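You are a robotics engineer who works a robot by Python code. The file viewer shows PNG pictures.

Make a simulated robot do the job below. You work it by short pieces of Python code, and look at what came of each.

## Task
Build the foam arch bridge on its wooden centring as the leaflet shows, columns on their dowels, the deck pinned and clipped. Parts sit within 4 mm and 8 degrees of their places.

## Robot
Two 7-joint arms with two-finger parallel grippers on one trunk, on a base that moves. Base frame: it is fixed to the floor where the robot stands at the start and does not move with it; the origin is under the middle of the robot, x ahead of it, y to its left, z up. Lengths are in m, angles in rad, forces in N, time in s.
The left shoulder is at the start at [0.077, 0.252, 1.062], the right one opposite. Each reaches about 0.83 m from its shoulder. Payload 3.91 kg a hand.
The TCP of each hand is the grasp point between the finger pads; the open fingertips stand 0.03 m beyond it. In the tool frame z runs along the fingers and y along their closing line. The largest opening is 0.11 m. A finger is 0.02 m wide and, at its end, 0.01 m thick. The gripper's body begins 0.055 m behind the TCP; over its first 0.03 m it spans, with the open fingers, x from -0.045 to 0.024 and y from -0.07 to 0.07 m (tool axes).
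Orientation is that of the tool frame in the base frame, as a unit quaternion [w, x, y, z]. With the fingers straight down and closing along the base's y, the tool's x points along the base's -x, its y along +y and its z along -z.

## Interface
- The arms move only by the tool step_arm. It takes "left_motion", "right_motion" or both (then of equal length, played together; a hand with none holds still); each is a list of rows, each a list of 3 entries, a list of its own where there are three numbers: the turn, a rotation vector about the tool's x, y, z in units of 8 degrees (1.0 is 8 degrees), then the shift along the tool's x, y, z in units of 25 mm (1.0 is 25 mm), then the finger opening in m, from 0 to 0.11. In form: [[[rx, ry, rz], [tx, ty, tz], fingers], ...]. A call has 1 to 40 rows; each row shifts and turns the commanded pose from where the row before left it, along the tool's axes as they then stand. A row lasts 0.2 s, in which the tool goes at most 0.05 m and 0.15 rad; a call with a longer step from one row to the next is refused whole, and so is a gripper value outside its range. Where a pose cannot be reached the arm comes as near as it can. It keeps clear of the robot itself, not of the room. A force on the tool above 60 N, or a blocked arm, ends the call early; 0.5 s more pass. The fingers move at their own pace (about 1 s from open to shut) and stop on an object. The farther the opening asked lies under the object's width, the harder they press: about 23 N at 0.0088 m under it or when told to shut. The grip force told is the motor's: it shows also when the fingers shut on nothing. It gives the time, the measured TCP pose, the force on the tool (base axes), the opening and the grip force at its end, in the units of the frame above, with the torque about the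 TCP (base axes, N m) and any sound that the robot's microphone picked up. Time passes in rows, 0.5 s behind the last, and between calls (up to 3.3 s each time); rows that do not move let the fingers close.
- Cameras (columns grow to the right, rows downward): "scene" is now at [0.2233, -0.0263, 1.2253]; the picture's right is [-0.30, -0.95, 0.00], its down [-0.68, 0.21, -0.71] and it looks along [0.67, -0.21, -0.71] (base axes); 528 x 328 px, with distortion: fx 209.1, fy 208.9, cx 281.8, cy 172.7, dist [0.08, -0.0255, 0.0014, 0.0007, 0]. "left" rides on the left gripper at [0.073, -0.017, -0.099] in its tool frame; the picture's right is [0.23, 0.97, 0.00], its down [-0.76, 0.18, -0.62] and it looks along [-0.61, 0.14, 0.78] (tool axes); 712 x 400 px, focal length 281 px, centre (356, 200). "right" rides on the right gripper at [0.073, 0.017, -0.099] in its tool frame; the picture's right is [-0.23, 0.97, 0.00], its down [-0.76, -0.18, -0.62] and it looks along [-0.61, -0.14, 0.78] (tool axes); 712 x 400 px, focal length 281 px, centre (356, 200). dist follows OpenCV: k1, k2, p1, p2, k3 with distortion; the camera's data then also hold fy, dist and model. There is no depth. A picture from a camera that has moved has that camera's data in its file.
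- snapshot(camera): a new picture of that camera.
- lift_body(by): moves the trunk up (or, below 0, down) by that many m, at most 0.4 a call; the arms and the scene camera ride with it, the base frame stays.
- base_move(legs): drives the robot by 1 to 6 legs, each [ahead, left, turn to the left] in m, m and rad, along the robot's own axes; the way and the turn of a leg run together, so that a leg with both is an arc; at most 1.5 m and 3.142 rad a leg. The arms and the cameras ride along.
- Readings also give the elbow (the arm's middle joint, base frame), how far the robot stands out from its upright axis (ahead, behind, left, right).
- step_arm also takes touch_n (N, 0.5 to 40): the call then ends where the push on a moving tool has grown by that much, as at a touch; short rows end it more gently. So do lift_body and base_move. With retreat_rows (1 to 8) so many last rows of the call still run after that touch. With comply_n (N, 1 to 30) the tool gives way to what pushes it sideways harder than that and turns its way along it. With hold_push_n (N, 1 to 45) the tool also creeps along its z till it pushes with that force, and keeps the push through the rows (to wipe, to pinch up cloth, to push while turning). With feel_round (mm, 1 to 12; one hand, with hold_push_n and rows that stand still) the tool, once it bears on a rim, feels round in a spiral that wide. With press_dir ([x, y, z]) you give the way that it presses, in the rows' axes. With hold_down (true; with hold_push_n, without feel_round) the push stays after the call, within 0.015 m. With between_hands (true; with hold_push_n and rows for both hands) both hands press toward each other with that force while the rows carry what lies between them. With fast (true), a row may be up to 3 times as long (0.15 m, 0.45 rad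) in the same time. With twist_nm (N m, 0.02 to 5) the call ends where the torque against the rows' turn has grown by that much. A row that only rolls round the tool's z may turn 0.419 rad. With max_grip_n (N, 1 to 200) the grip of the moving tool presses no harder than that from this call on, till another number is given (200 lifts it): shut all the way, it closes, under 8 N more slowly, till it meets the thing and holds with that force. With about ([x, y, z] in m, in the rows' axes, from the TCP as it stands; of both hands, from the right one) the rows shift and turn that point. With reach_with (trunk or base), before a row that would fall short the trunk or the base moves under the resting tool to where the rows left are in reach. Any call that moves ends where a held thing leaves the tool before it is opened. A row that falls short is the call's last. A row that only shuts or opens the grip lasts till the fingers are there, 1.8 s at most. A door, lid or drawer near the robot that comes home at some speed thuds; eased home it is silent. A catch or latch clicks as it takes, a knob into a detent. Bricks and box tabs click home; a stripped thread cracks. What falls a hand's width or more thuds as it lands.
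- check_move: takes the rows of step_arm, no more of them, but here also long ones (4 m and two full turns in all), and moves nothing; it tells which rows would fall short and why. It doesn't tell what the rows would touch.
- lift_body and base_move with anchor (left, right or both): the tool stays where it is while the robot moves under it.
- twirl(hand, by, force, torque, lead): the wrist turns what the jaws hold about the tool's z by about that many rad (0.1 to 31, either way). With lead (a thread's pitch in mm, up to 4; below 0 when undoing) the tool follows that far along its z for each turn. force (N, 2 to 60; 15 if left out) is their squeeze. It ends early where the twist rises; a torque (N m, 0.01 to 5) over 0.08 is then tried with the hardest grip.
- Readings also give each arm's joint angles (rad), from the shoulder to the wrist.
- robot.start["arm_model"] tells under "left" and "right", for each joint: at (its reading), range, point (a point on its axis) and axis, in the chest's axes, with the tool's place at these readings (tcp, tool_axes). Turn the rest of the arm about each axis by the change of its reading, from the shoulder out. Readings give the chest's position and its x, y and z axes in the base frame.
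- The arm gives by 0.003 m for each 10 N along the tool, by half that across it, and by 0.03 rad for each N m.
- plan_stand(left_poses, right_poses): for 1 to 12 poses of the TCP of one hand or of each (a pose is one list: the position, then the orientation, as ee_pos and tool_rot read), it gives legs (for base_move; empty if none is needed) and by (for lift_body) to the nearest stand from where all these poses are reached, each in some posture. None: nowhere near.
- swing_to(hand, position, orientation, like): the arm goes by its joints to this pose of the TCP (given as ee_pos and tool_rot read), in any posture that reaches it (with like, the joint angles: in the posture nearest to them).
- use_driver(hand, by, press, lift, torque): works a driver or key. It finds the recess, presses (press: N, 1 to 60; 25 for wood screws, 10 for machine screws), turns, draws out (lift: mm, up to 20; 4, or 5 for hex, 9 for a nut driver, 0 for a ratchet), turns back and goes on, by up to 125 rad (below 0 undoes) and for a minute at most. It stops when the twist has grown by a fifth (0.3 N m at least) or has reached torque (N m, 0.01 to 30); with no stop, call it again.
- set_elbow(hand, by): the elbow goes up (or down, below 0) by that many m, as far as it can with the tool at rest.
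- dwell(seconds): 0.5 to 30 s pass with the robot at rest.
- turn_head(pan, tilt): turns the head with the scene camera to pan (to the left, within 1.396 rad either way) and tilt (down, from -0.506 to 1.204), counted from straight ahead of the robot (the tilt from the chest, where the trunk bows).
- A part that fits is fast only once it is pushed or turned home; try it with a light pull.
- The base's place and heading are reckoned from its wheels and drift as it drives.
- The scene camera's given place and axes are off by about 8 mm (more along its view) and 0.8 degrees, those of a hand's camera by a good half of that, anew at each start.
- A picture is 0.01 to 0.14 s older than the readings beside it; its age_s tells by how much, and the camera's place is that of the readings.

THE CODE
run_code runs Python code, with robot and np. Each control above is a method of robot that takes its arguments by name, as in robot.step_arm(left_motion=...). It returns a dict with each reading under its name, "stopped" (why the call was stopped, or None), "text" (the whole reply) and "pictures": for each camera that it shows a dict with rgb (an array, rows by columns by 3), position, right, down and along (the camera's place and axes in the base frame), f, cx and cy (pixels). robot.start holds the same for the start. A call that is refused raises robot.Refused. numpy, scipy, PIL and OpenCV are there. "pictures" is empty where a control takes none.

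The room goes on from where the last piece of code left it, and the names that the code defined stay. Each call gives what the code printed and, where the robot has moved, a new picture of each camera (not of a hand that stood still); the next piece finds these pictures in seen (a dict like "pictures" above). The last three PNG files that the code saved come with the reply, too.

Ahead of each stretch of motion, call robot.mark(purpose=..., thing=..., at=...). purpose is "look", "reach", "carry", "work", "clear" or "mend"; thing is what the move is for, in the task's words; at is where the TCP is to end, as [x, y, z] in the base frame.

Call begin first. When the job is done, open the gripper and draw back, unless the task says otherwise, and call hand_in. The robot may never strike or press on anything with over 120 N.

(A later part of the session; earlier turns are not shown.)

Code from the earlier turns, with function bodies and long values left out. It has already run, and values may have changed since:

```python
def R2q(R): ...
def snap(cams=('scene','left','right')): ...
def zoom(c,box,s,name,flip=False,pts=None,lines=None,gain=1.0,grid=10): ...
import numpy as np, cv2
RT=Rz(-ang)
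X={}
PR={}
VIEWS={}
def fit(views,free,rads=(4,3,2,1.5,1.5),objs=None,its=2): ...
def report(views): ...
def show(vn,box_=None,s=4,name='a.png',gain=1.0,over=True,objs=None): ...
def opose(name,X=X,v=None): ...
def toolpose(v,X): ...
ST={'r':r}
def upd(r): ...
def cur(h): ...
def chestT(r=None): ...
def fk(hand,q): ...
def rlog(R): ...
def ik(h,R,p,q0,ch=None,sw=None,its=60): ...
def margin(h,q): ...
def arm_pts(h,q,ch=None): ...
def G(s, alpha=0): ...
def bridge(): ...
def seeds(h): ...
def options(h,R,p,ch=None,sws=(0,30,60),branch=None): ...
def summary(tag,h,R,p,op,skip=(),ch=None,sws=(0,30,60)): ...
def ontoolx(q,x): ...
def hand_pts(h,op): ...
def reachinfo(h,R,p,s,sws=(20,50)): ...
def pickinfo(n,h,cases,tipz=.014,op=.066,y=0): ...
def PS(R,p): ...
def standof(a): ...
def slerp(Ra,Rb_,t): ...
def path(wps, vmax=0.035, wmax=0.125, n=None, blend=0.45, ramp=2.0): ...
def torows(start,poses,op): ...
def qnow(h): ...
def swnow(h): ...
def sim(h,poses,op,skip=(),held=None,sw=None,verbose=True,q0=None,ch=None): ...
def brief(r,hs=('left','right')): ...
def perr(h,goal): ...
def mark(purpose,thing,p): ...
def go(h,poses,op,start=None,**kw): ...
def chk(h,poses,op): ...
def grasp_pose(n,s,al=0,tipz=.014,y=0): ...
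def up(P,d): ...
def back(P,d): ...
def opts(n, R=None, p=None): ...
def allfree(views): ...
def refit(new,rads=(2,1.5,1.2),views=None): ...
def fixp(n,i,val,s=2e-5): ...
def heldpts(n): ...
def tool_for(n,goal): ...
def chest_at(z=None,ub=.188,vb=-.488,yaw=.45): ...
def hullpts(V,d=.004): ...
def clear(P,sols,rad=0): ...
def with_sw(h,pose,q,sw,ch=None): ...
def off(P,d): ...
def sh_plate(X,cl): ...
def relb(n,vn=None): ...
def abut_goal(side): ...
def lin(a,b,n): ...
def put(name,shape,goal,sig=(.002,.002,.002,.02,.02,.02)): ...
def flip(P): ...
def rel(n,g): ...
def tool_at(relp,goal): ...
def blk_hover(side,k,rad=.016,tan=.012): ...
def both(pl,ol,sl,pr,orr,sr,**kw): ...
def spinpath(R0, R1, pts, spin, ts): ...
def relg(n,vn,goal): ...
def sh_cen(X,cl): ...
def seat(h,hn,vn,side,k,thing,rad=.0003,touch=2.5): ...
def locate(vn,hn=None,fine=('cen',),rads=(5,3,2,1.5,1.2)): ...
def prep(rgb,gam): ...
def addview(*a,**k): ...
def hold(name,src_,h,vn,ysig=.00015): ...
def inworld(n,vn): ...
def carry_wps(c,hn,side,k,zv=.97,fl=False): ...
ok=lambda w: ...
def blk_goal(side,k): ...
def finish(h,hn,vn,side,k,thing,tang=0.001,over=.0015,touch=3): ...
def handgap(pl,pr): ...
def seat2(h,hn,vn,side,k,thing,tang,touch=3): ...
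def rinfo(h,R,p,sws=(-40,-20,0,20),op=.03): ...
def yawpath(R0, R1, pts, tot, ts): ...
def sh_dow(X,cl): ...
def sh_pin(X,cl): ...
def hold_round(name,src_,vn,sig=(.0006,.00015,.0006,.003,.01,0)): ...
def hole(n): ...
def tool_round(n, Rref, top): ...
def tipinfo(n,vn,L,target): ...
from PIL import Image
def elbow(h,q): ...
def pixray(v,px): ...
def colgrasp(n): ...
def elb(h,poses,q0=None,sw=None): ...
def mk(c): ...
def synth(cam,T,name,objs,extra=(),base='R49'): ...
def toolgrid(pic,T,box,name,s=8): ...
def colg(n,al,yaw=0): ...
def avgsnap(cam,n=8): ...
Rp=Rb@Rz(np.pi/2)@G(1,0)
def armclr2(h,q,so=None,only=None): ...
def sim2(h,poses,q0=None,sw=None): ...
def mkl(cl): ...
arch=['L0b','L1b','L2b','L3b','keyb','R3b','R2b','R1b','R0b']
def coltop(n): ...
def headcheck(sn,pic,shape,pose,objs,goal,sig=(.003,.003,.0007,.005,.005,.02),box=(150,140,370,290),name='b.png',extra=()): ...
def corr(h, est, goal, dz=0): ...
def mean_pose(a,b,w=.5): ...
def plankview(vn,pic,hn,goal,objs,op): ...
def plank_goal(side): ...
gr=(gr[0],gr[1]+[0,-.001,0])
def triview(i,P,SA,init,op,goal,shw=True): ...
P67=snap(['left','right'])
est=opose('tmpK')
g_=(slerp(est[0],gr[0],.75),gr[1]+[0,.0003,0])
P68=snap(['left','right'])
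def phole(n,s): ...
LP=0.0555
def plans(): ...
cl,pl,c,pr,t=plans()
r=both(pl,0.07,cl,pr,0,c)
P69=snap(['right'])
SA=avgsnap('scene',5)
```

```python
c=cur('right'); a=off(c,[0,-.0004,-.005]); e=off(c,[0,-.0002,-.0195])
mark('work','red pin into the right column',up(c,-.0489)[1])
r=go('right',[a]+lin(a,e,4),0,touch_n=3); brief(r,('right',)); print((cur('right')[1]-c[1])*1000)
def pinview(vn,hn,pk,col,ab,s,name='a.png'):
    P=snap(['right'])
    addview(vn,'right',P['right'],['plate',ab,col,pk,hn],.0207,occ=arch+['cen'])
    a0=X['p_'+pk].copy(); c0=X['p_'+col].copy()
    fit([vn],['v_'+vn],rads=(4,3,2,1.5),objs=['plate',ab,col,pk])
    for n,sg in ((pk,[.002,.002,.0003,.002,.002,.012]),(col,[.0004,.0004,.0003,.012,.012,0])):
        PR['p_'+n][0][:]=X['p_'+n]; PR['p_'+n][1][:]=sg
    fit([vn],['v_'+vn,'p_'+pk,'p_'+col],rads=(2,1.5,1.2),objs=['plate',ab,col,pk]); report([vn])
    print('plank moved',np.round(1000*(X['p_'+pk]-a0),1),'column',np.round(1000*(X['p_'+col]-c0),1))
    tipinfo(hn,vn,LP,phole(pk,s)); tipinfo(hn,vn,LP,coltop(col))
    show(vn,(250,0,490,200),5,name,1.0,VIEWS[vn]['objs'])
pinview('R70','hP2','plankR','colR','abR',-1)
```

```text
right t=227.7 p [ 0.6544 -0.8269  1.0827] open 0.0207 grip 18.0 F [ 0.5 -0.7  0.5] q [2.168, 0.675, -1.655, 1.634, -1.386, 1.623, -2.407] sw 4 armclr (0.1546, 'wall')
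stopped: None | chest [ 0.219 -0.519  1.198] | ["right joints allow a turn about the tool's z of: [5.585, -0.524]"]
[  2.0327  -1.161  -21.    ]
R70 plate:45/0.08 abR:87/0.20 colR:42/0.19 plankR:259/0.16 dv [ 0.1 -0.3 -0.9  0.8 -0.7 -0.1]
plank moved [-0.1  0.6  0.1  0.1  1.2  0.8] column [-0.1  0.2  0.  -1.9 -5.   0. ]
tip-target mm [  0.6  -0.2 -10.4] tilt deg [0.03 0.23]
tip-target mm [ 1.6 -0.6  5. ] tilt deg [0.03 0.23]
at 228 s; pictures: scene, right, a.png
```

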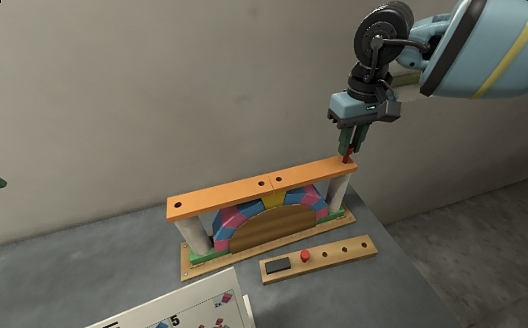

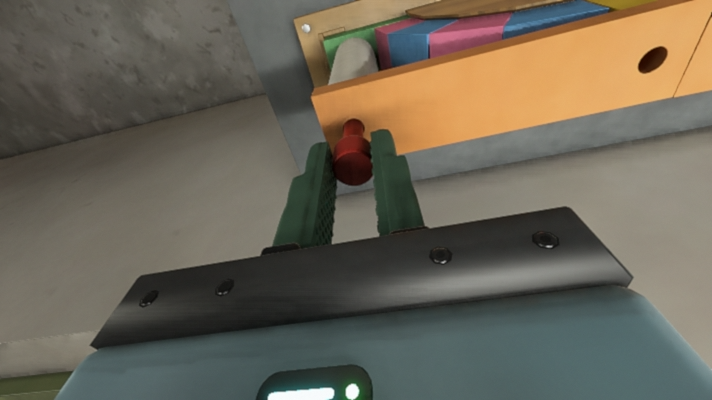

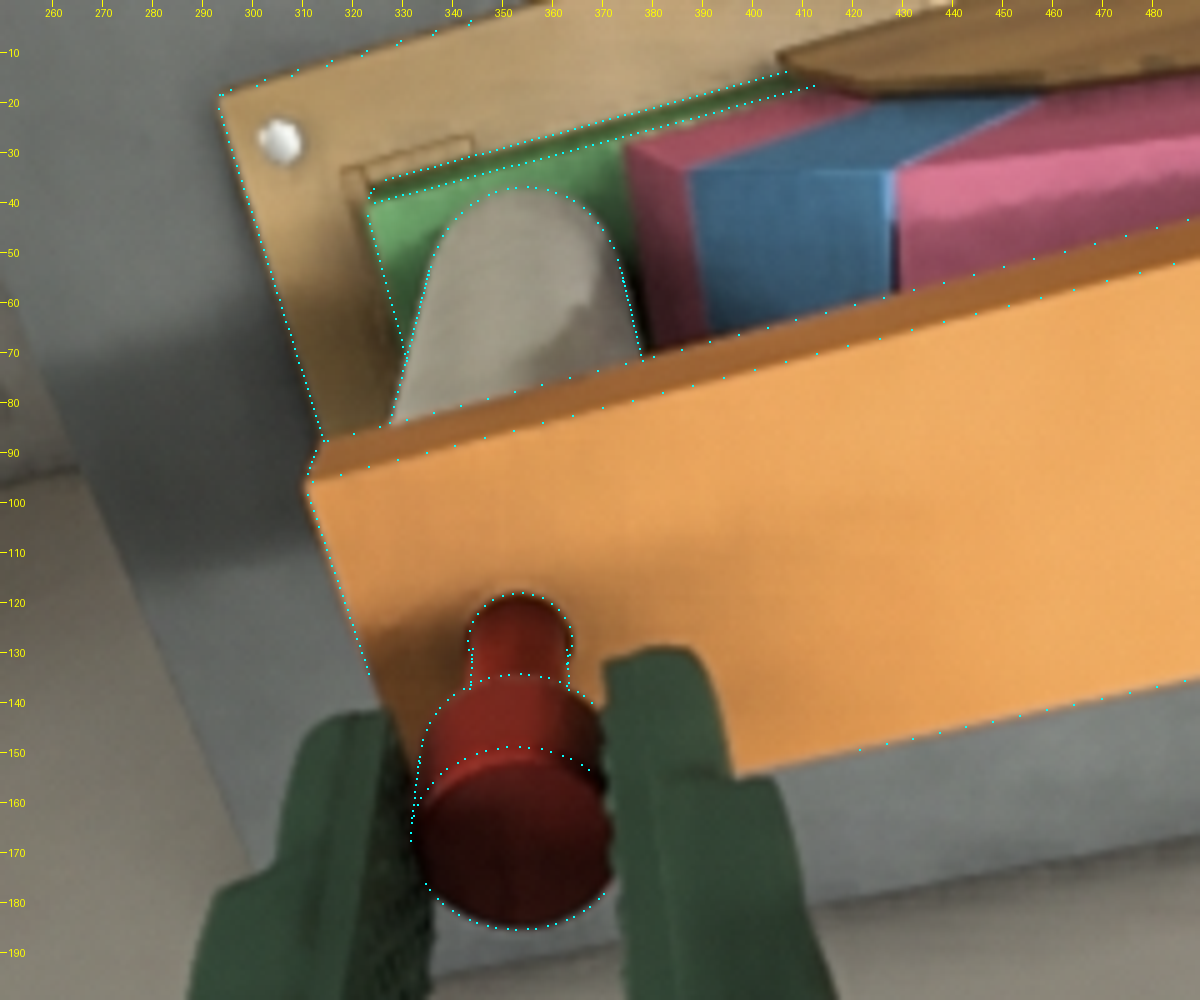

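```python
c=cur('right'); a=off(c,[-.0009,.0003,-.002]); b=off(c,[-.0009,.0003,-.009]); e=off(c,[-.0012,.0003,-.0335])
mark('work','red pin into the right column',up(c,-.0296)[1])
r=go('right',[a]+lin(a,b,2)+lin(b,e,5),0,touch_n=8); brief(r,('right',)); print((cur('right')[1]-c[1])*1000)
pinview('R71','hP2','plankR','colR','abR',-1)
zoom(snap(['scene'])['scene'],(300,130,380,230),10,'b.png',1.2)
```

```text
right t=230.2 p [ 0.6541 -0.8257  1.0534] open 0.0207 grip 17.9 F [0.3 0.5 0.2] q [2.171, 0.688, -1.705, 1.669, -1.401, 1.559, -2.393] sw 6 armclr (0.1467, 'R1b')
stopped: stopped in row 8 (right hand): the force on the tool changed by as much as was asked; the commanded pose now lies on the row's line, as far along as the tool got | chest [ 0.222 -0.521  1.191] | ["right joints allow a turn about the tool's z of: [5.411, -0.524]", "stopped in row 8 (right hand): the force on the tool changed by as much as was asked; the commanded pose now lies on the row's line, as far along as the tool got"]
[ -0.3065   1.1688 -29.3   ]
R71 plate:53/0.11 abR:94/0.17 colR:52/0.16 plankR:182/0.17 dv [-1.   0.1  0.3  0.7  0.2 -0.6]
plank moved [ 0.1  0.1 -0.   0.6  1.3 -1.5] column [-0.1  0.   0.   0.5 -0.1  0. ]
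tip-target mm [  0.4  -0.4 -40.9] tilt deg [-0.11  0.03]
tip-target mm [  1.5  -0.6 -25.6] tilt deg [-0.11  0.03]
at 230 s; pictures: scene, right, a.png, b.png
```

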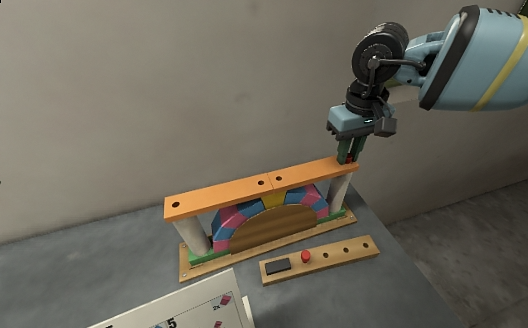

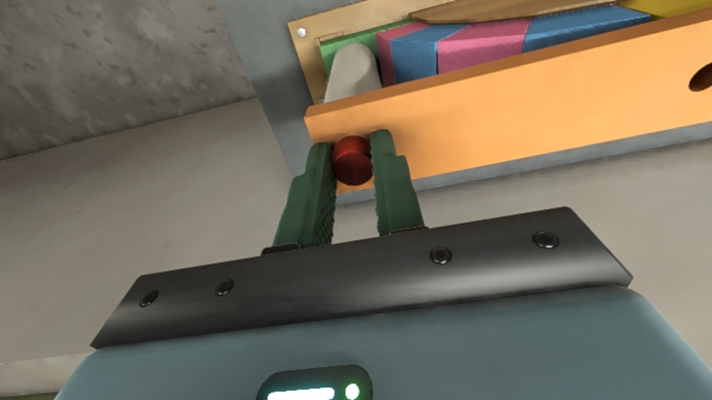

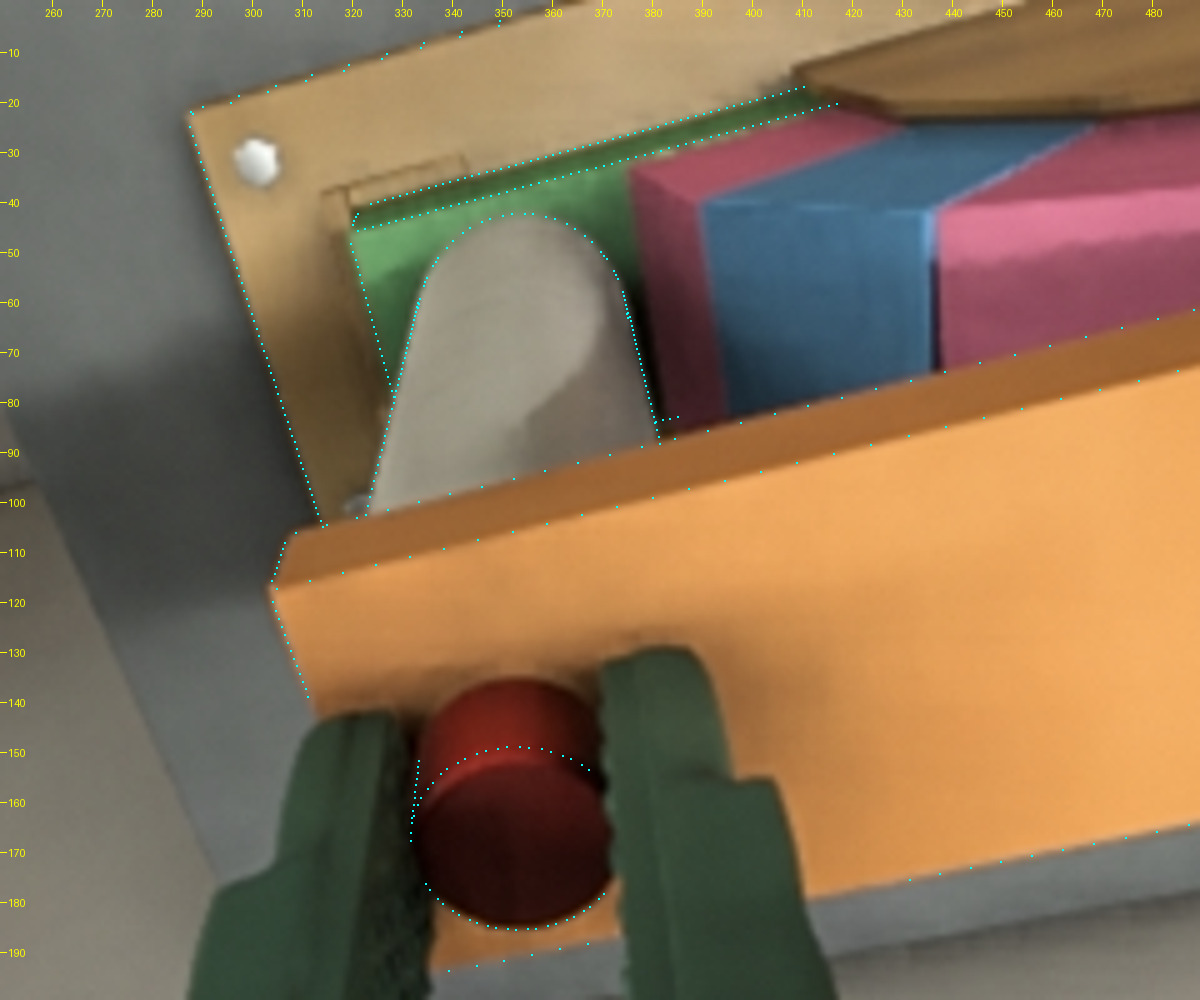

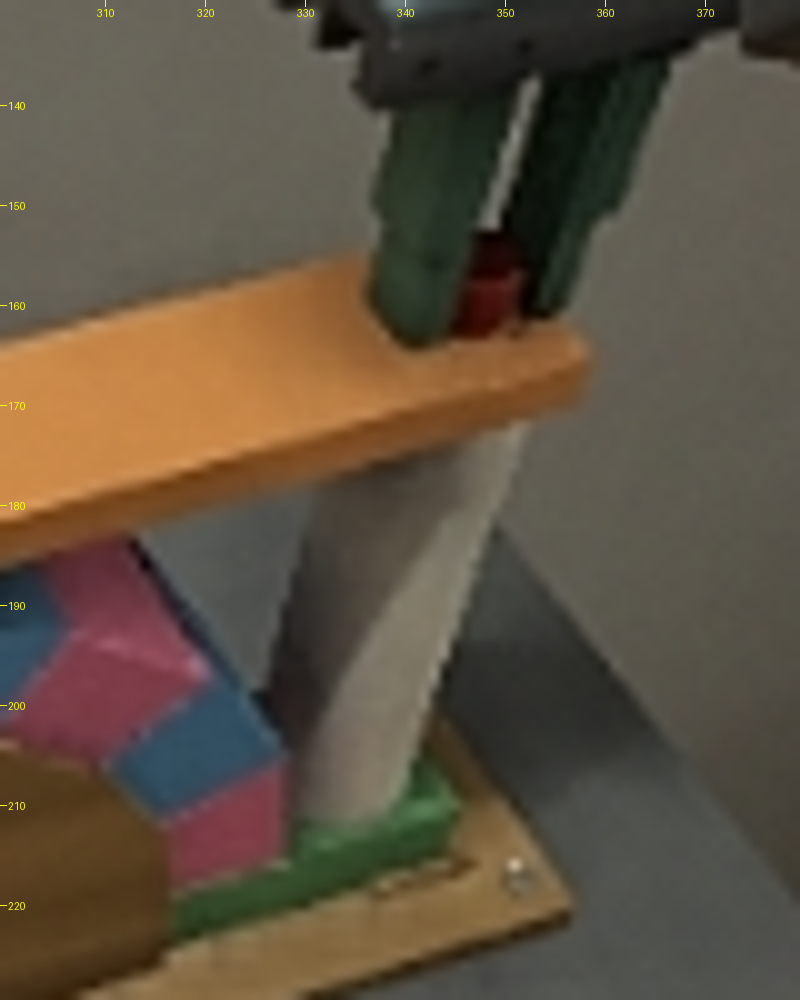

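```python
Rh,ph=opose('hP2',X,VIEWS['R71']); put('pinR','pin',(np.eye(3),ph),sig=(.001,.001,.001,.01,.01,0))
gp=(Rp,opose('pin1')[1]+[0,0,.0175])
def mk(c): return path([c,up(c,.035),(Rp,np.array([.555,-.77,1.07])),off(gp,[-.005,-.01,.10]),up(gp,.035)],vmax=.032)
pr=mk(cur('right')); w,q=sim('right',pr,.04); W,q=sim2('right',pr+[gp]); 
assert min(a[0] for a in W.values())>.02
mark('clear','red pin in the right column',up(cur('right'),.035)[1])
r=go('right',[cur('right')],0.04)
pr=mk(cur('right')); mark('reach','red pin',gp[1])
r=go('right',pr,0.04); brief(r,('right',)); perr('right',pr[-1]); print(armclr2('right',qnow('right')))
P72=snap(['right','scene'])
addview('R72','right',P72['right'],['rack','plate','pin1','clip'],r['right_opening'])
fit(['R72'],['v_R72'],rads=(5,3,2,1.5,1.2),objs=['rack','plate','pin1']); report(['R72'])
show('R72',(100,0,712,300),2,'a.png',1.2,VIEWS['R72']['objs'])
```

```text
right 12 rows sw None fing 8 pinR@0 body 35 cen@11 cam 113 pinR@0 arm 23 plankL@11 | ikerr 0.0001 end q [ 1.97  0.51 -1.86  2.07 -1.69  1.32 -1.79] swivel 10 minmargin j4 0.38
   arm2 upper 109 plankR@12 elbow 92 plankR@12 fore 75 plankR@12 cuff 34 plankR@12 wrist 23 plankL@11 sw 10 margin 0.38 [ 1.91  0.5  -1.91  2.04 -1.77  1.27 -1.79] elbow [ 0.454 -0.969  1.162]
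right t=233.6 p [ 0.5433 -0.6887  0.9098] open 0.0396 grip 0.1 F [ 0.4  0.4 -1.1] q [1.915, 0.511, -1.861, 2.056, -1.721, 1.316, -1.805] sw 9 armclr (0.0248, 'plankL')
stopped: None | chest [ 0.219 -0.521  1.202] | ["right joints allow a turn about the tool's z of: [4.887, -1.222]"]
right err mm [-1.6  1.8 -0.9] deg [-0.11  0.01  0.4 ]
{'upper': (0.1142, 'plankR'), 'elbow': (0.0972, 'plankR'), 'fore': (0.0787, 'plankR'), 'cuff': (0.0372, 'plankR'), 'wrist': (0.0248, 'plankL')}
R72 rack:244/0.12 plate:103/0.10 pin1:55/0.43 dv [-0.8 -0.  -0.7  0.3  2.1 -3.7]
at 234 s; pictures: scene, right, a.png
```

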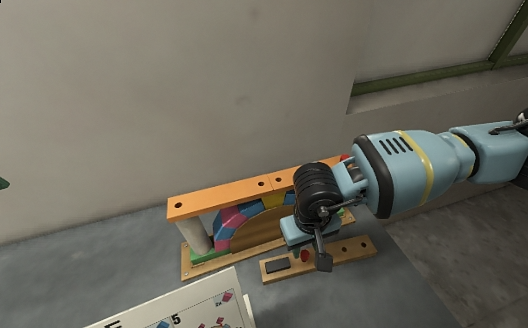

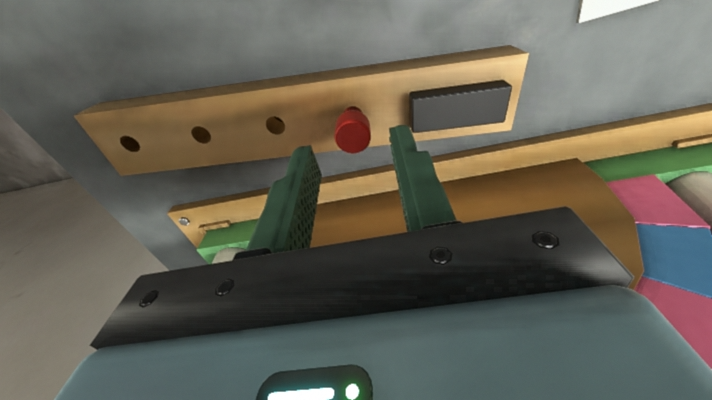

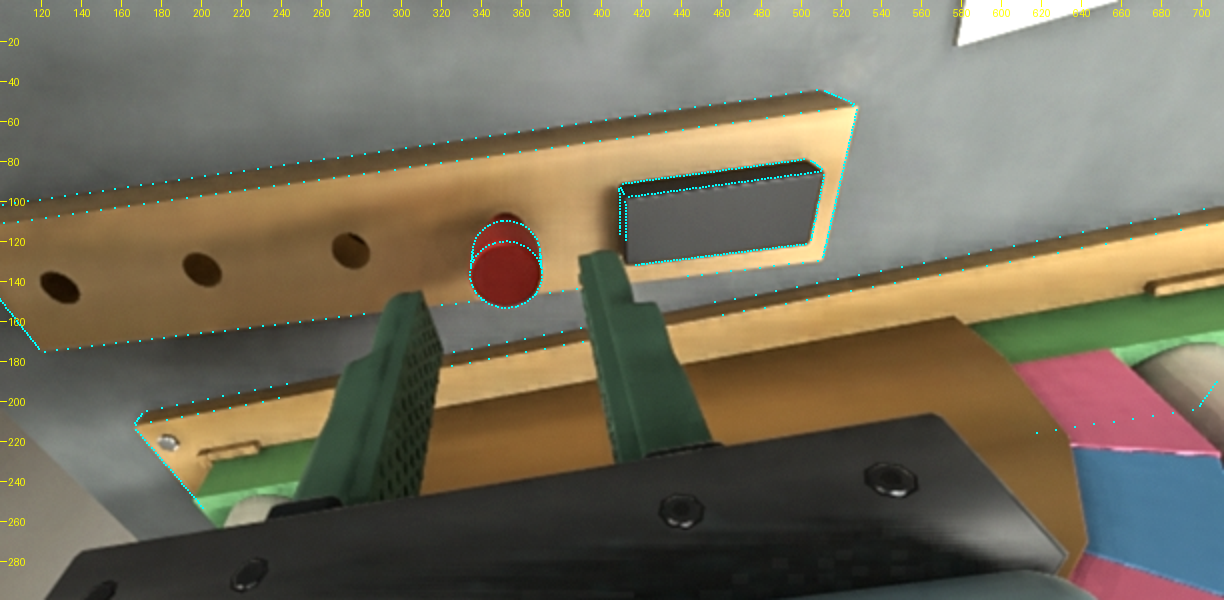

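```python
c=toolpose(VIEWS['R72'],X)
mark('reach','red pin',gp[1])
r=go('right',path([c,gp],n=4)+[gp],[0.04]*4+[0.0],start=c); brief(r,('right',)); perr('right',gp)
P73=snap(['right'])
addview('R73','right',P73['right'],['rack','plate','clip'],r['right_opening'])
fit(['R73'],['v_R73'],rads=(5,3,2,1.5,1.2),objs=['rack','plate']); 
hold_round('hP1','pin1','R73'); VIEWS['R73']['objs'].append('hP1'); print(X['p_hP1'])
fit(['R73'],['p_hP1'],rads=(2,1.5,1.2),objs=['hP1']); report(['R73']); print(X['p_hP1'])
show('R73',(260,60,560,240),4,'a.png',1.2,VIEWS['R73']['objs'])
c=cur('right'); t=tool_round('hP1',Rp,phole('plankL',1)+[0,0,LP])
pr=path([c,up(c,.10),(Rp,np.array([.55,-.68,1.125])),off(t,[-.02,-.03,.04]),up(t,.010)],vmax=.035)
w,q=sim('right',pr[3:],.021,held=heldpts('hP1')); sim2('right',pr); sim2('right',[t,up(t,-.04)],q0=q); print(handgap([cur('left')]*len(pr),pr)); print(chk('right',pr+[up(t,-.04)],0))
```

```text
right t=235.7 p [ 0.5434 -0.6918  0.8776] open 0.0208 grip 17.3 F [-0.3 -0.6 -0.2] q [1.883, 0.501, -1.911, 2.026, -1.778, 1.265, -1.798] sw 10 armclr (0.0247, 'plankL')
stopped: None | chest [ 0.219 -0.521  1.197] | ["right joints allow a turn about the tool's z of: [4.887, -1.222]"]
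right err mm [-1.5 -1.4  1.9] deg [-0.11  0.01 -0.06]
[-0.0006  0.      0.0186  0.      0.      0.    ]
R73 rack:257/0.12 plate:88/0.21 hP1:40/0.27 dv [ 0.1 -2.4 -0.  -0.1  1.1 -2.6]
[-0.0004  0.      0.0189 -0.      0.0007  0.    ]
right 13 rows sw None fing 54 plankL@12 body 39 plankR@0 cam 115 leaf@0 held 10 plankL@12 arm 71 R2b@0 | ikerr 0.0002 end q [ 2.23 -0.26 -1.62  1.11 -1.26  1.59 -2.  ] swivel 14 minmargin j2 0.14
   arm2 upper 113 plankR@0 elbow 96 plankR@0 fore 78 plankR@0 cuff 37 plankR@0 wrist 24 plankL@1 sw 14 margin 0.14 [ 2.23 -0.26 -1.62  1.11 -1.26  1.59 -2.  ] elbow [ 0.501 -0.725  1.28 ]
   arm2 upper 127 L3b@1 elbow 122 L3b@1 fore 126 L2b@1 cuff 128 R3b@1 wrist 147 L1b@1 sw 14 margin 0.15 [ 2.16 -0.25 -1.68  1.16 -1.31  1.51 -1.98] elbow [ 0.507 -0.729  1.256]
0.13797273681473773
every row is in reach
at 236 s; pictures: scene, right, a.png
```

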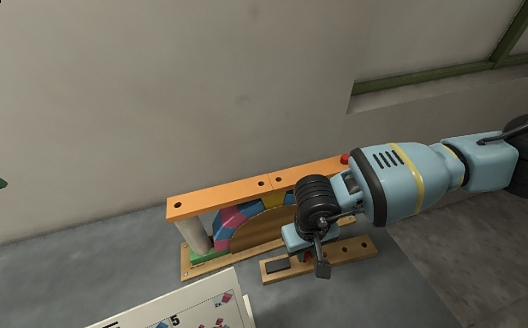

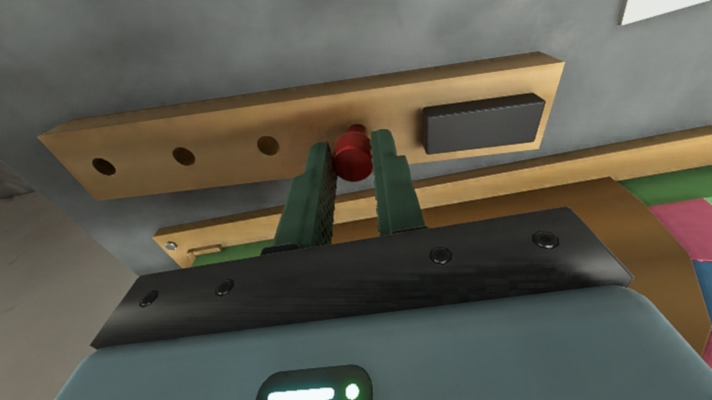

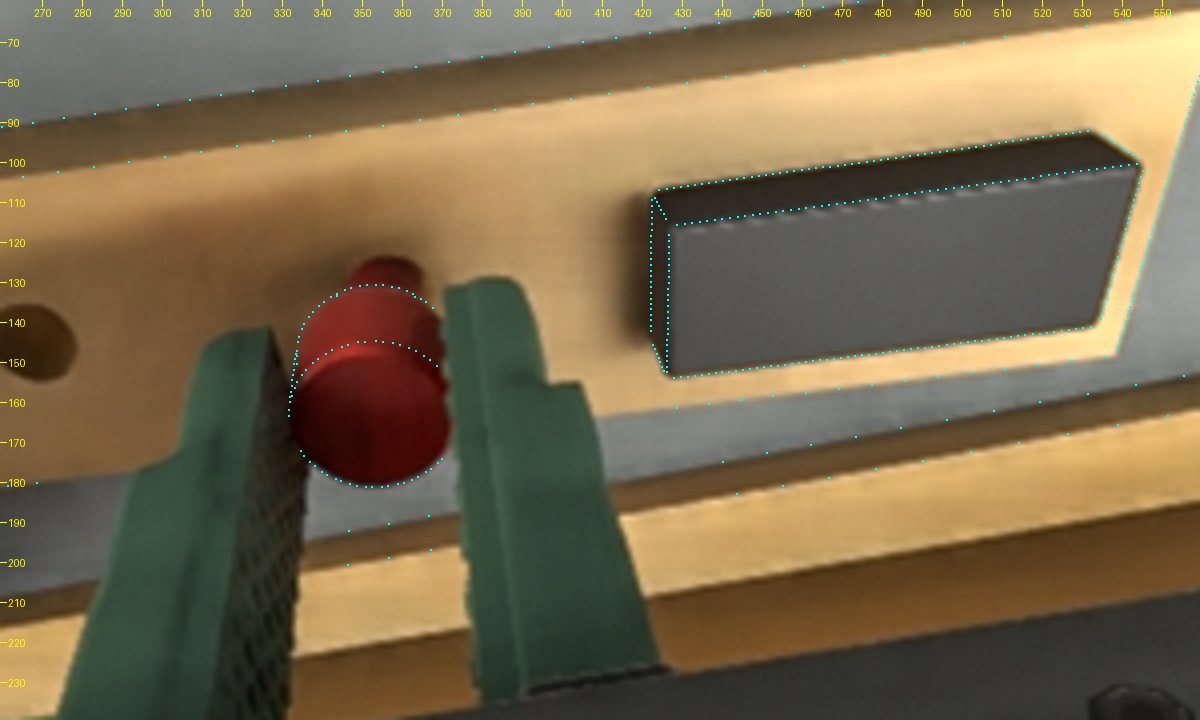

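```python
pr=path([c,off(c,[0,.003,.012]),off(c,[0,.003,.10]),(Rp,np.array([.55,-.68,1.125])),off(t,[-.02,-.03,.04]),up(t,.011)],vmax=.035)
mark('carry','red pin to the left column',t[1])
r=go('right',pr,0); brief(r,('right',)); perr('right',pr[-1])
P74=snap(['right','left']); SA=avgsnap('scene',4)
addview('R74','right',P74['right'],['plate','abL','colL','plankL','hP1'],.0207,occ=arch+['cen'])
PR['p_hP1'][1][:]=[.0006,.0002,.0006,.02,.02,0]
fit(['R74'],['p_hP1'],rads=(3,2,1.5,1.2),objs=['hP1']); print(X['p_hP1'])
fit(['R74'],['v_R74'],rads=(5,3,2,1.5,1.2),objs=['plate','abL','colL','plankL']); report(['R74'])
tipinfo('hP1','R74',LP,phole('plankL',1))
show('R74',(220,0,460,200),5,'a.png',1.0,VIEWS['R74']['objs'])
Image.fromarray(SA['rgb']).resize((1584,984),Image.LANCZOS).save('s.png')
```

```text
right t=239.3 p [ 0.6516 -0.4641  1.1133] open 0.0206 grip 17.1 F [-0.4  0.7  0.1] q [2.241, -0.236, -1.592, 1.138, -1.267, 1.611, -1.984] sw 13 armclr (0.1469, 'L3b')
stopped: None | chest [ 0.22  -0.522  1.196] | ["right hand out of reach, approached as far as the arm can: row 16 (row 16: the arm would meet the robot's body; short by 0.01 m and 0.0 rad)", "right joints allow a turn about the tool's z of: [0.0, -1.047]"]
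right err mm [-2.6 -6.3  6.8] deg [-0.11  0.02 -0.06]
[-0.0003 -0.      0.0189 -0.0179 -0.0204  0.    ]
R74 hP1:71/0.20 plate:153/0.23 abL:74/0.21 colL:50/0.36 plankL:280/0.19 dv [-1.1 -0.7 -0.3 -3.8  0.8  1. ]
tip-target mm [-1.7 -5.7 17.4] tilt deg [-1.2  -1.22]
at 239 s; pictures: scene, right, a.png, s.png
```

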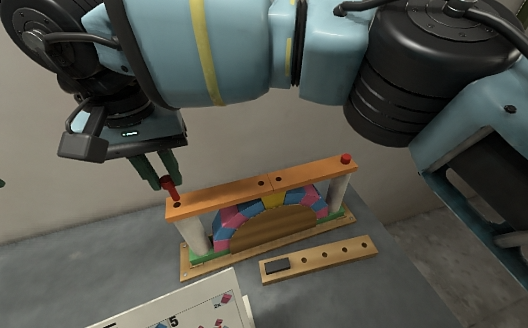

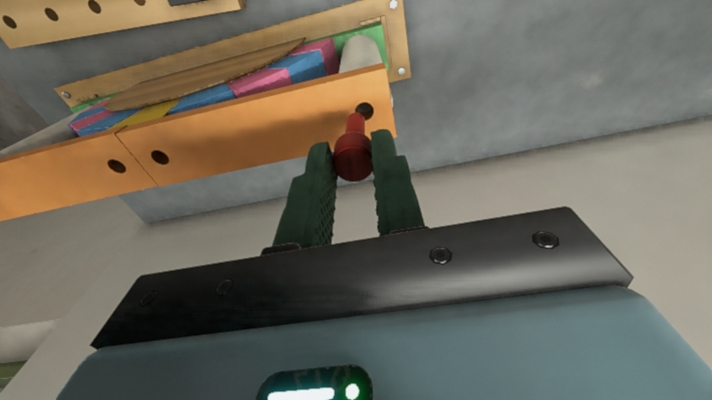

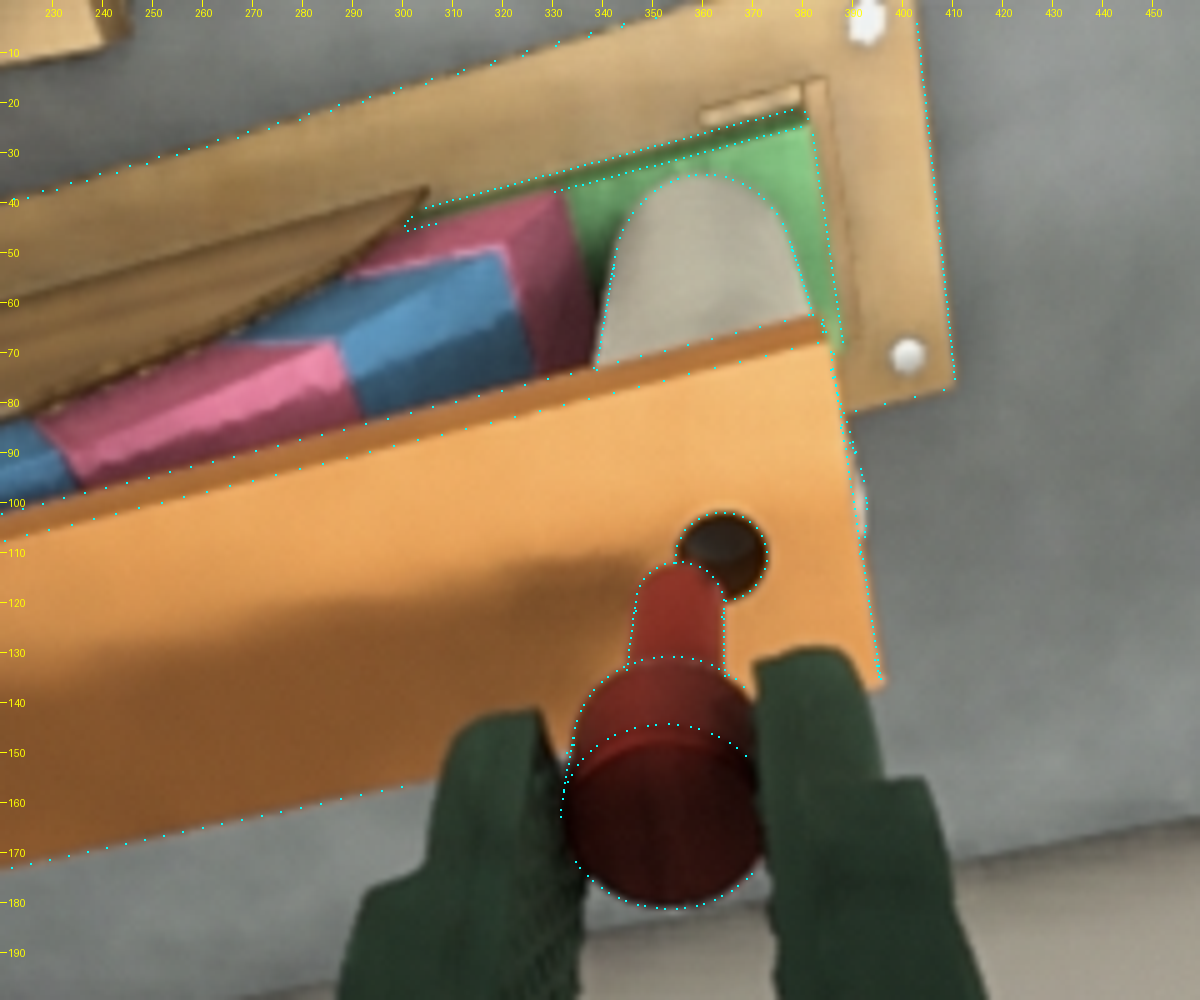

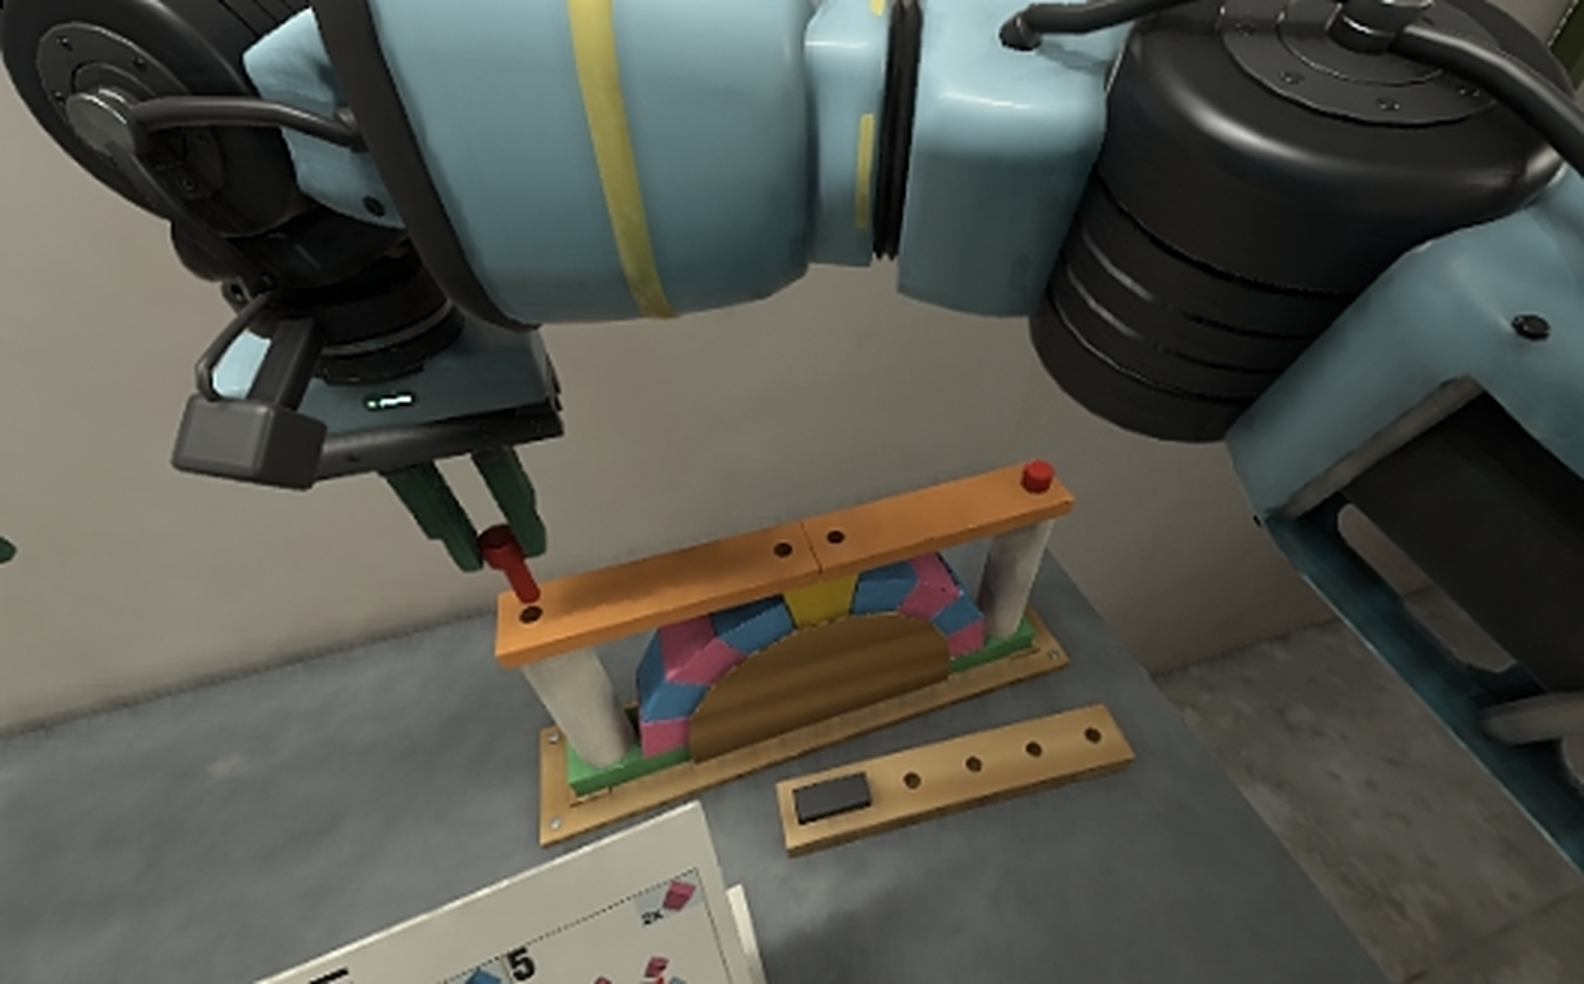

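```python
c=cur('right'); print(chk('right',[c],0))
st=toolpose(VIEWS['R74'],X)
t=tool_round('hP1',st[0],phole('plankL',1)+[0,0,LP]); print(t[1]-st[1], np.degrees(rlog(t[0]@st[0].T)))
def chk2(h,st,poses,op): return robot.check_move(**{h+'_motion':torows(st,poses,op)})['text']
print(chk2('right',st,[up(t,.01),up(t,.005),t,up(t,-.02),up(t,-.044)],0))
print(chk2('right',st,[up(t,.005)],0))
print(chk2('right',st,[off(st,[0,0,-.01]),up(t,.003)],0))
# chamfer bias: same loose fit on the first pin
b=X['p_hP2'].copy(); PR['p_hP2'][1][:]=[.0006,.0002,.0006,.02,.02,0]; fit(['R69'],['p_hP2'],rads=(3,2,1.5,1.2),objs=['hP2']); print(X['p_hP2'],b); X['p_hP2'][:]=b
for sw in (13,5,0,-5,-10,-15):
    q,e=with_sw('right',t,qnow('right'),sw); print(sw,np.round(q,2),np.round(elbow('right',q)[3],3),'margin %.2f'%margin('right',q).min())
```

```text
every row is in reach
[ 0.0032  0.0073 -0.0174] [-1.2219  1.199  -0.    ]
right hand would fall short: row 1 (row 1: the arm would meet the robot's body; short by 0.011 m and 0.035 rad; another posture of the arm reaches the last pose; with reach_with the robot looks for a place from which the rows are in reach)
right hand would fall short: row 1 (row 1: the arm would meet the robot's body; short by 0.015 m and 0.035 rad; no clear posture reaches the last pose from here; it does with the base 0.1 m ahead and 0.0 to the left; it does with the tool turned by [0.157, 0.209, 0.0] rad about the base axes; with reach_with the robot looks for a place from which the rows are in reach)
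right hand would fall short: row 2 (row 2: the arm would meet the robot's body; short by 0.008 m and 0.017 rad; no clear posture reaches the last pose from here; it does with the base 0.1 m ahead and 0.0 to the left; it does with the tool turned by [0.157, 0.209, 0.0] rad about the base axes; with reach_with the robot looks for a place from which the rows are in reach)
[-0.0011 -0.      0.0162  0.0128 -0.0116  0.    ] [-0.0011 -0.0001  0.0161  0.0016 -0.0007  0.    ]
13 [ 2.21 -0.28 -1.61  1.08 -1.28  1.62 -2.01] [ 0.503 -0.72   1.27 ] margin 0.12
5 [ 2.14 -0.28 -1.51  1.08 -1.39  1.69 -1.99] [ 0.508 -0.721  1.252] margin 0.12
0 [ 2.09 -0.28 -1.45  1.08 -1.47  1.74 -1.98] [ 0.51 -0.72  1.24] margin 0.12
-5 [ 2.05 -0.29 -1.38  1.08 -1.54  1.78 -1.98] [ 0.511 -0.719  1.228] margin 0.11
-10 [ 2.   -0.3  -1.32  1.08 -1.61  1.83 -1.98] [ 0.512 -0.716  1.216] margin 0.10
-15 [ 1.96 -0.31 -1.26  1.08 -1.69  1.88 -1.98] [ 0.512 -0.713  1.204] margin 0.09
at 239 s; pictures: scene
```

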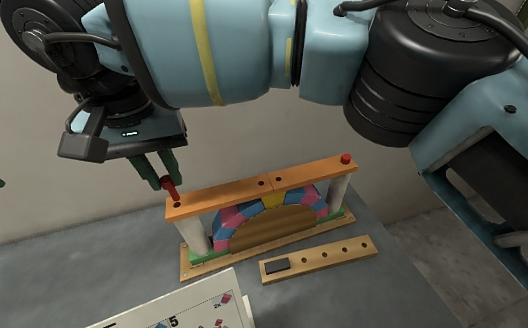

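```python
def topose(P_): return [float(a) for a in RT.T@P_[1]]+[float(a) for a in R2q(RT.T@P_[0])]
print(topose(cur('right')), ST['r']['right_ee_pos'], ST['r']['right_tool_rot'])
res=robot.plan_stand(right_poses=[topose(up(t,.015)),topose(up(t,.0)),topose(up(t,-.043))]); print(res['text'] if isinstance(res,dict) and 'text' in res else res)
cR,cp=chestT()
for dv_ in (0,.03,.05,.07):
    ch=(cR,cp+[0,dv_,0]); q=qnow('right')
    for k in range(3): q,e=ik('right',*up(t,.01),q,ch,np.radians(10))
    print(dv_,np.round(q,2),e)
```

```text
[0.7207999999999999, -0.3469999999999999, 1.1133, -1.3601796962407938e-20, -0.08503223332580366, 0.9963776987352995, -0.00100037921559769] [0.7208, -0.347, 1.1133] [0.0, -0.085, 0.996, -0.001]
legs: [[0.0, 0.15, 0.0]]
by: 0.0
0 [ 2.2  -0.28 -1.56  1.07 -1.31  1.66 -2.  ] 6.285671382011518e-06
0.03 [ 2.2  -0.18 -1.57  1.18 -1.31  1.65 -1.99] 1.4525138654409384e-05
0.05 [ 2.2  -0.12 -1.57  1.24 -1.3   1.65 -1.99] 7.839857774155447e-05
0.07 [ 2.2  -0.06 -1.58  1.3  -1.3   1.64 -2.  ] 6.782453815614058e-07
at 239 s; pictures: scene
```

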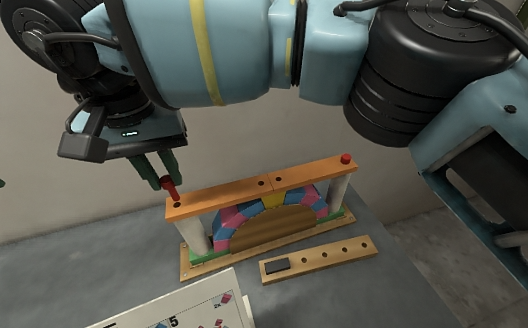

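```python
hd=ST['r']['robot x, y, heading'][2] if 'robot x, y, heading' in ST['r'] else None; print(hd)
hdg=hd+np.arctan2(RT[1,0],RT[0,0]); print(np.degrees(hdg))
leg=[float(0.05*np.sin(hdg)),float(0.05*np.cos(hdg)),0.0]; print(leg)
assert -0.013<leg[0]<-0.009
c0=cur('right')
mark('carry','red pin to the left column',t[1])
r=upd(robot.base_move(legs=[leg],anchor='right')); brief(r); print((cur('right')[1]-c0[1])*1000); print(r['robot x, y, heading'])
P75=snap(['right','left']); SA=avgsnap('scene',4)
addview('R75','right',P75['right'],['plate','abL','colL','plankL','rack','hP1'],.0207,occ=arch+['cen'])
PR['v_R75'][1][:]=[.003,.003,.001,.0025,.0025,.005]
fit(['R75'],['v_R75'],rads=(8,5,3,2,1.5,1.2),objs=['plate','abL','colL','plankL','rack']); report(['R75'])
X['p_hP1'][3:5]=[-.024,-.006]
tipinfo('hP1','R75',LP,phole('plankL',1))
show('R75',(220,0,460,200),5,'a.png',1.0,VIEWS['R75']['objs'])
```

```text
-0.051
-12.672084755167198
[-0.010968544261563795, 0.048782077003568805, 0.0]
left t=240.9 p [ 0.6812 -0.1674  1.1242] open 0.0705 grip 0.1 F [-0.1  0.2 -0.1] q [2.283, 1.323, -1.583, 1.93, 1.85, -1.74, -0.684] sw -7 armclr (0.1138, 'leaf')
right t=240.9 p [ 0.6507 -0.4592  1.1132] open 0.0206 grip 17.4 F [-0.5 -1.1  0.6] q [2.234, -0.082, -1.592, 1.302, -1.276, 1.606, -1.977] sw 12 armclr (0.1468, 'R2b')
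stopped: None | chest [ 0.22  -0.467  1.196] | []
[-0.8964  4.8215 -0.1   ]
[0.2698, -0.4246, -0.052]
R75 plate:154/0.28 abL:77/0.25 colL:56/0.50 plankL:285/0.20 rack:73/0.24 dv [-1.1 -2.1 -0.4 -4.   0.4 -1. ]
tip-target mm [-3.2 -1.4 17.6] tilt deg [-0.42 -1.56]
at 241 s; pictures: scene, right, left, a.png
```

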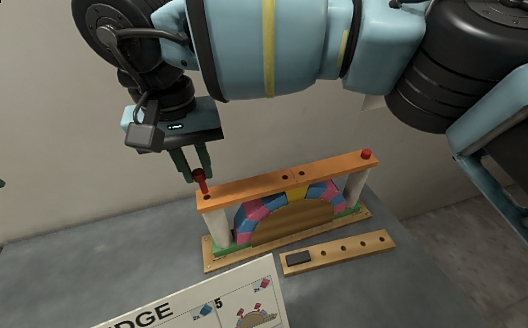

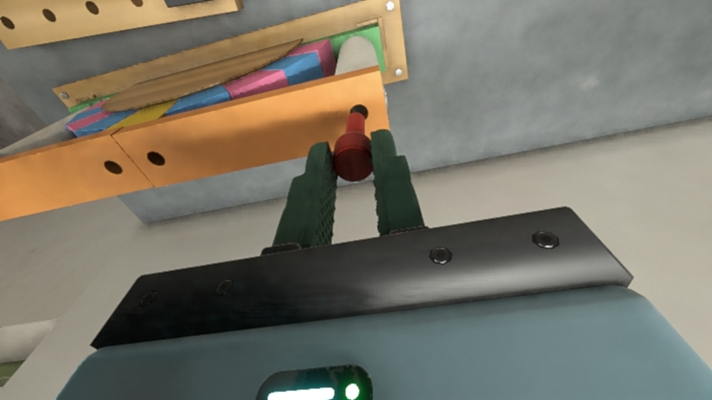

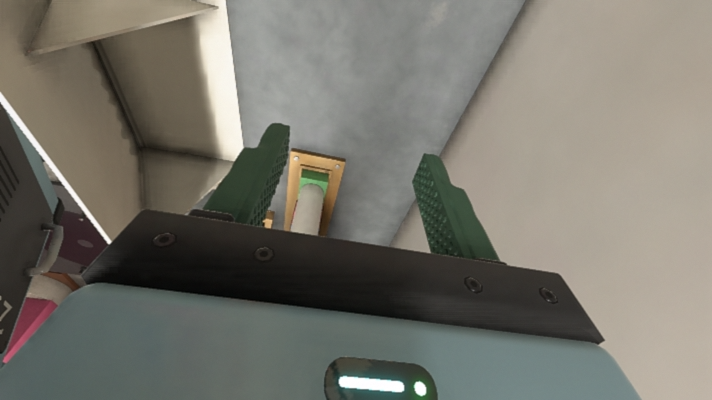

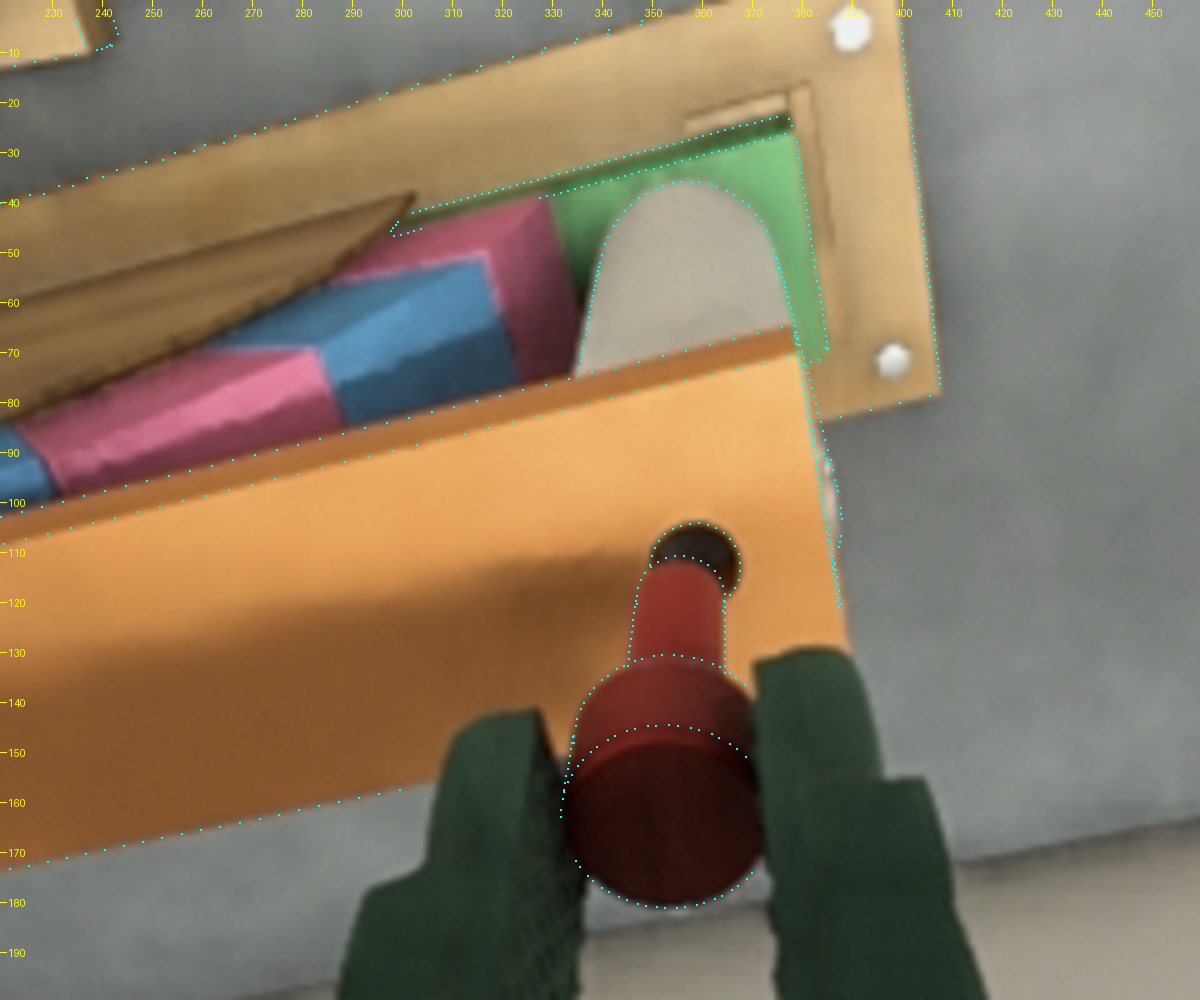

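```python
st=toolpose(VIEWS['R75'],X); t=tool_round('hP1',st[0],phole('plankL',1)+[0,0,LP])
print(chk2('right',st,[up(t,.004),up(t,-.044)],0))
mark('carry','red pin to the left column',t[1])
r=go('right',path([st,up(t,.009),up(t,.0035)],n=4),0,start=st); brief(r,('right',))
_av0=addview
def addview(*a,**k):
    v=_av0(*a,**k); PR['v_'+v['name']][1][:]=[.002,.002,.001,.0025,.0025,.004]; return v
pinview('R76','hP1','plankL','colL','abL',1)
```

```text
every row is in reach
right t=241.9 p [ 0.6554 -0.4574  1.0999] open 0.0206 grip 17.5 F [-0.1 -0.6  0.1] q [2.215, -0.112, -1.613, 1.264, -1.29, 1.609, -1.99] sw 12 armclr (0.1407, 'L2b')
stopped: None | chest [ 0.221 -0.469  1.195] | ["right joints allow a turn about the tool's z of: [3.316, -1.047]"]
R76 plate:153/0.23 abL:82/0.25 colL:57/0.17 plankL:286/0.16 dv [-0.9  0.3 -0.5 -1.7  0.7 -0.9]
plank moved [-0.   0.9  0.1 -0.2  0.7  2.1] column [-0.2 -0.1  0.  -2.6 -3.4  0. ]
tip-target mm [ 1.5 -0.5  2.9] tilt deg [ 0.14 -0.18]
tip-target mm [ 1.3 -0.2 18.7] tilt deg [ 0.14 -0.18]
at 242 s; pictures: scene, right, a.png
```

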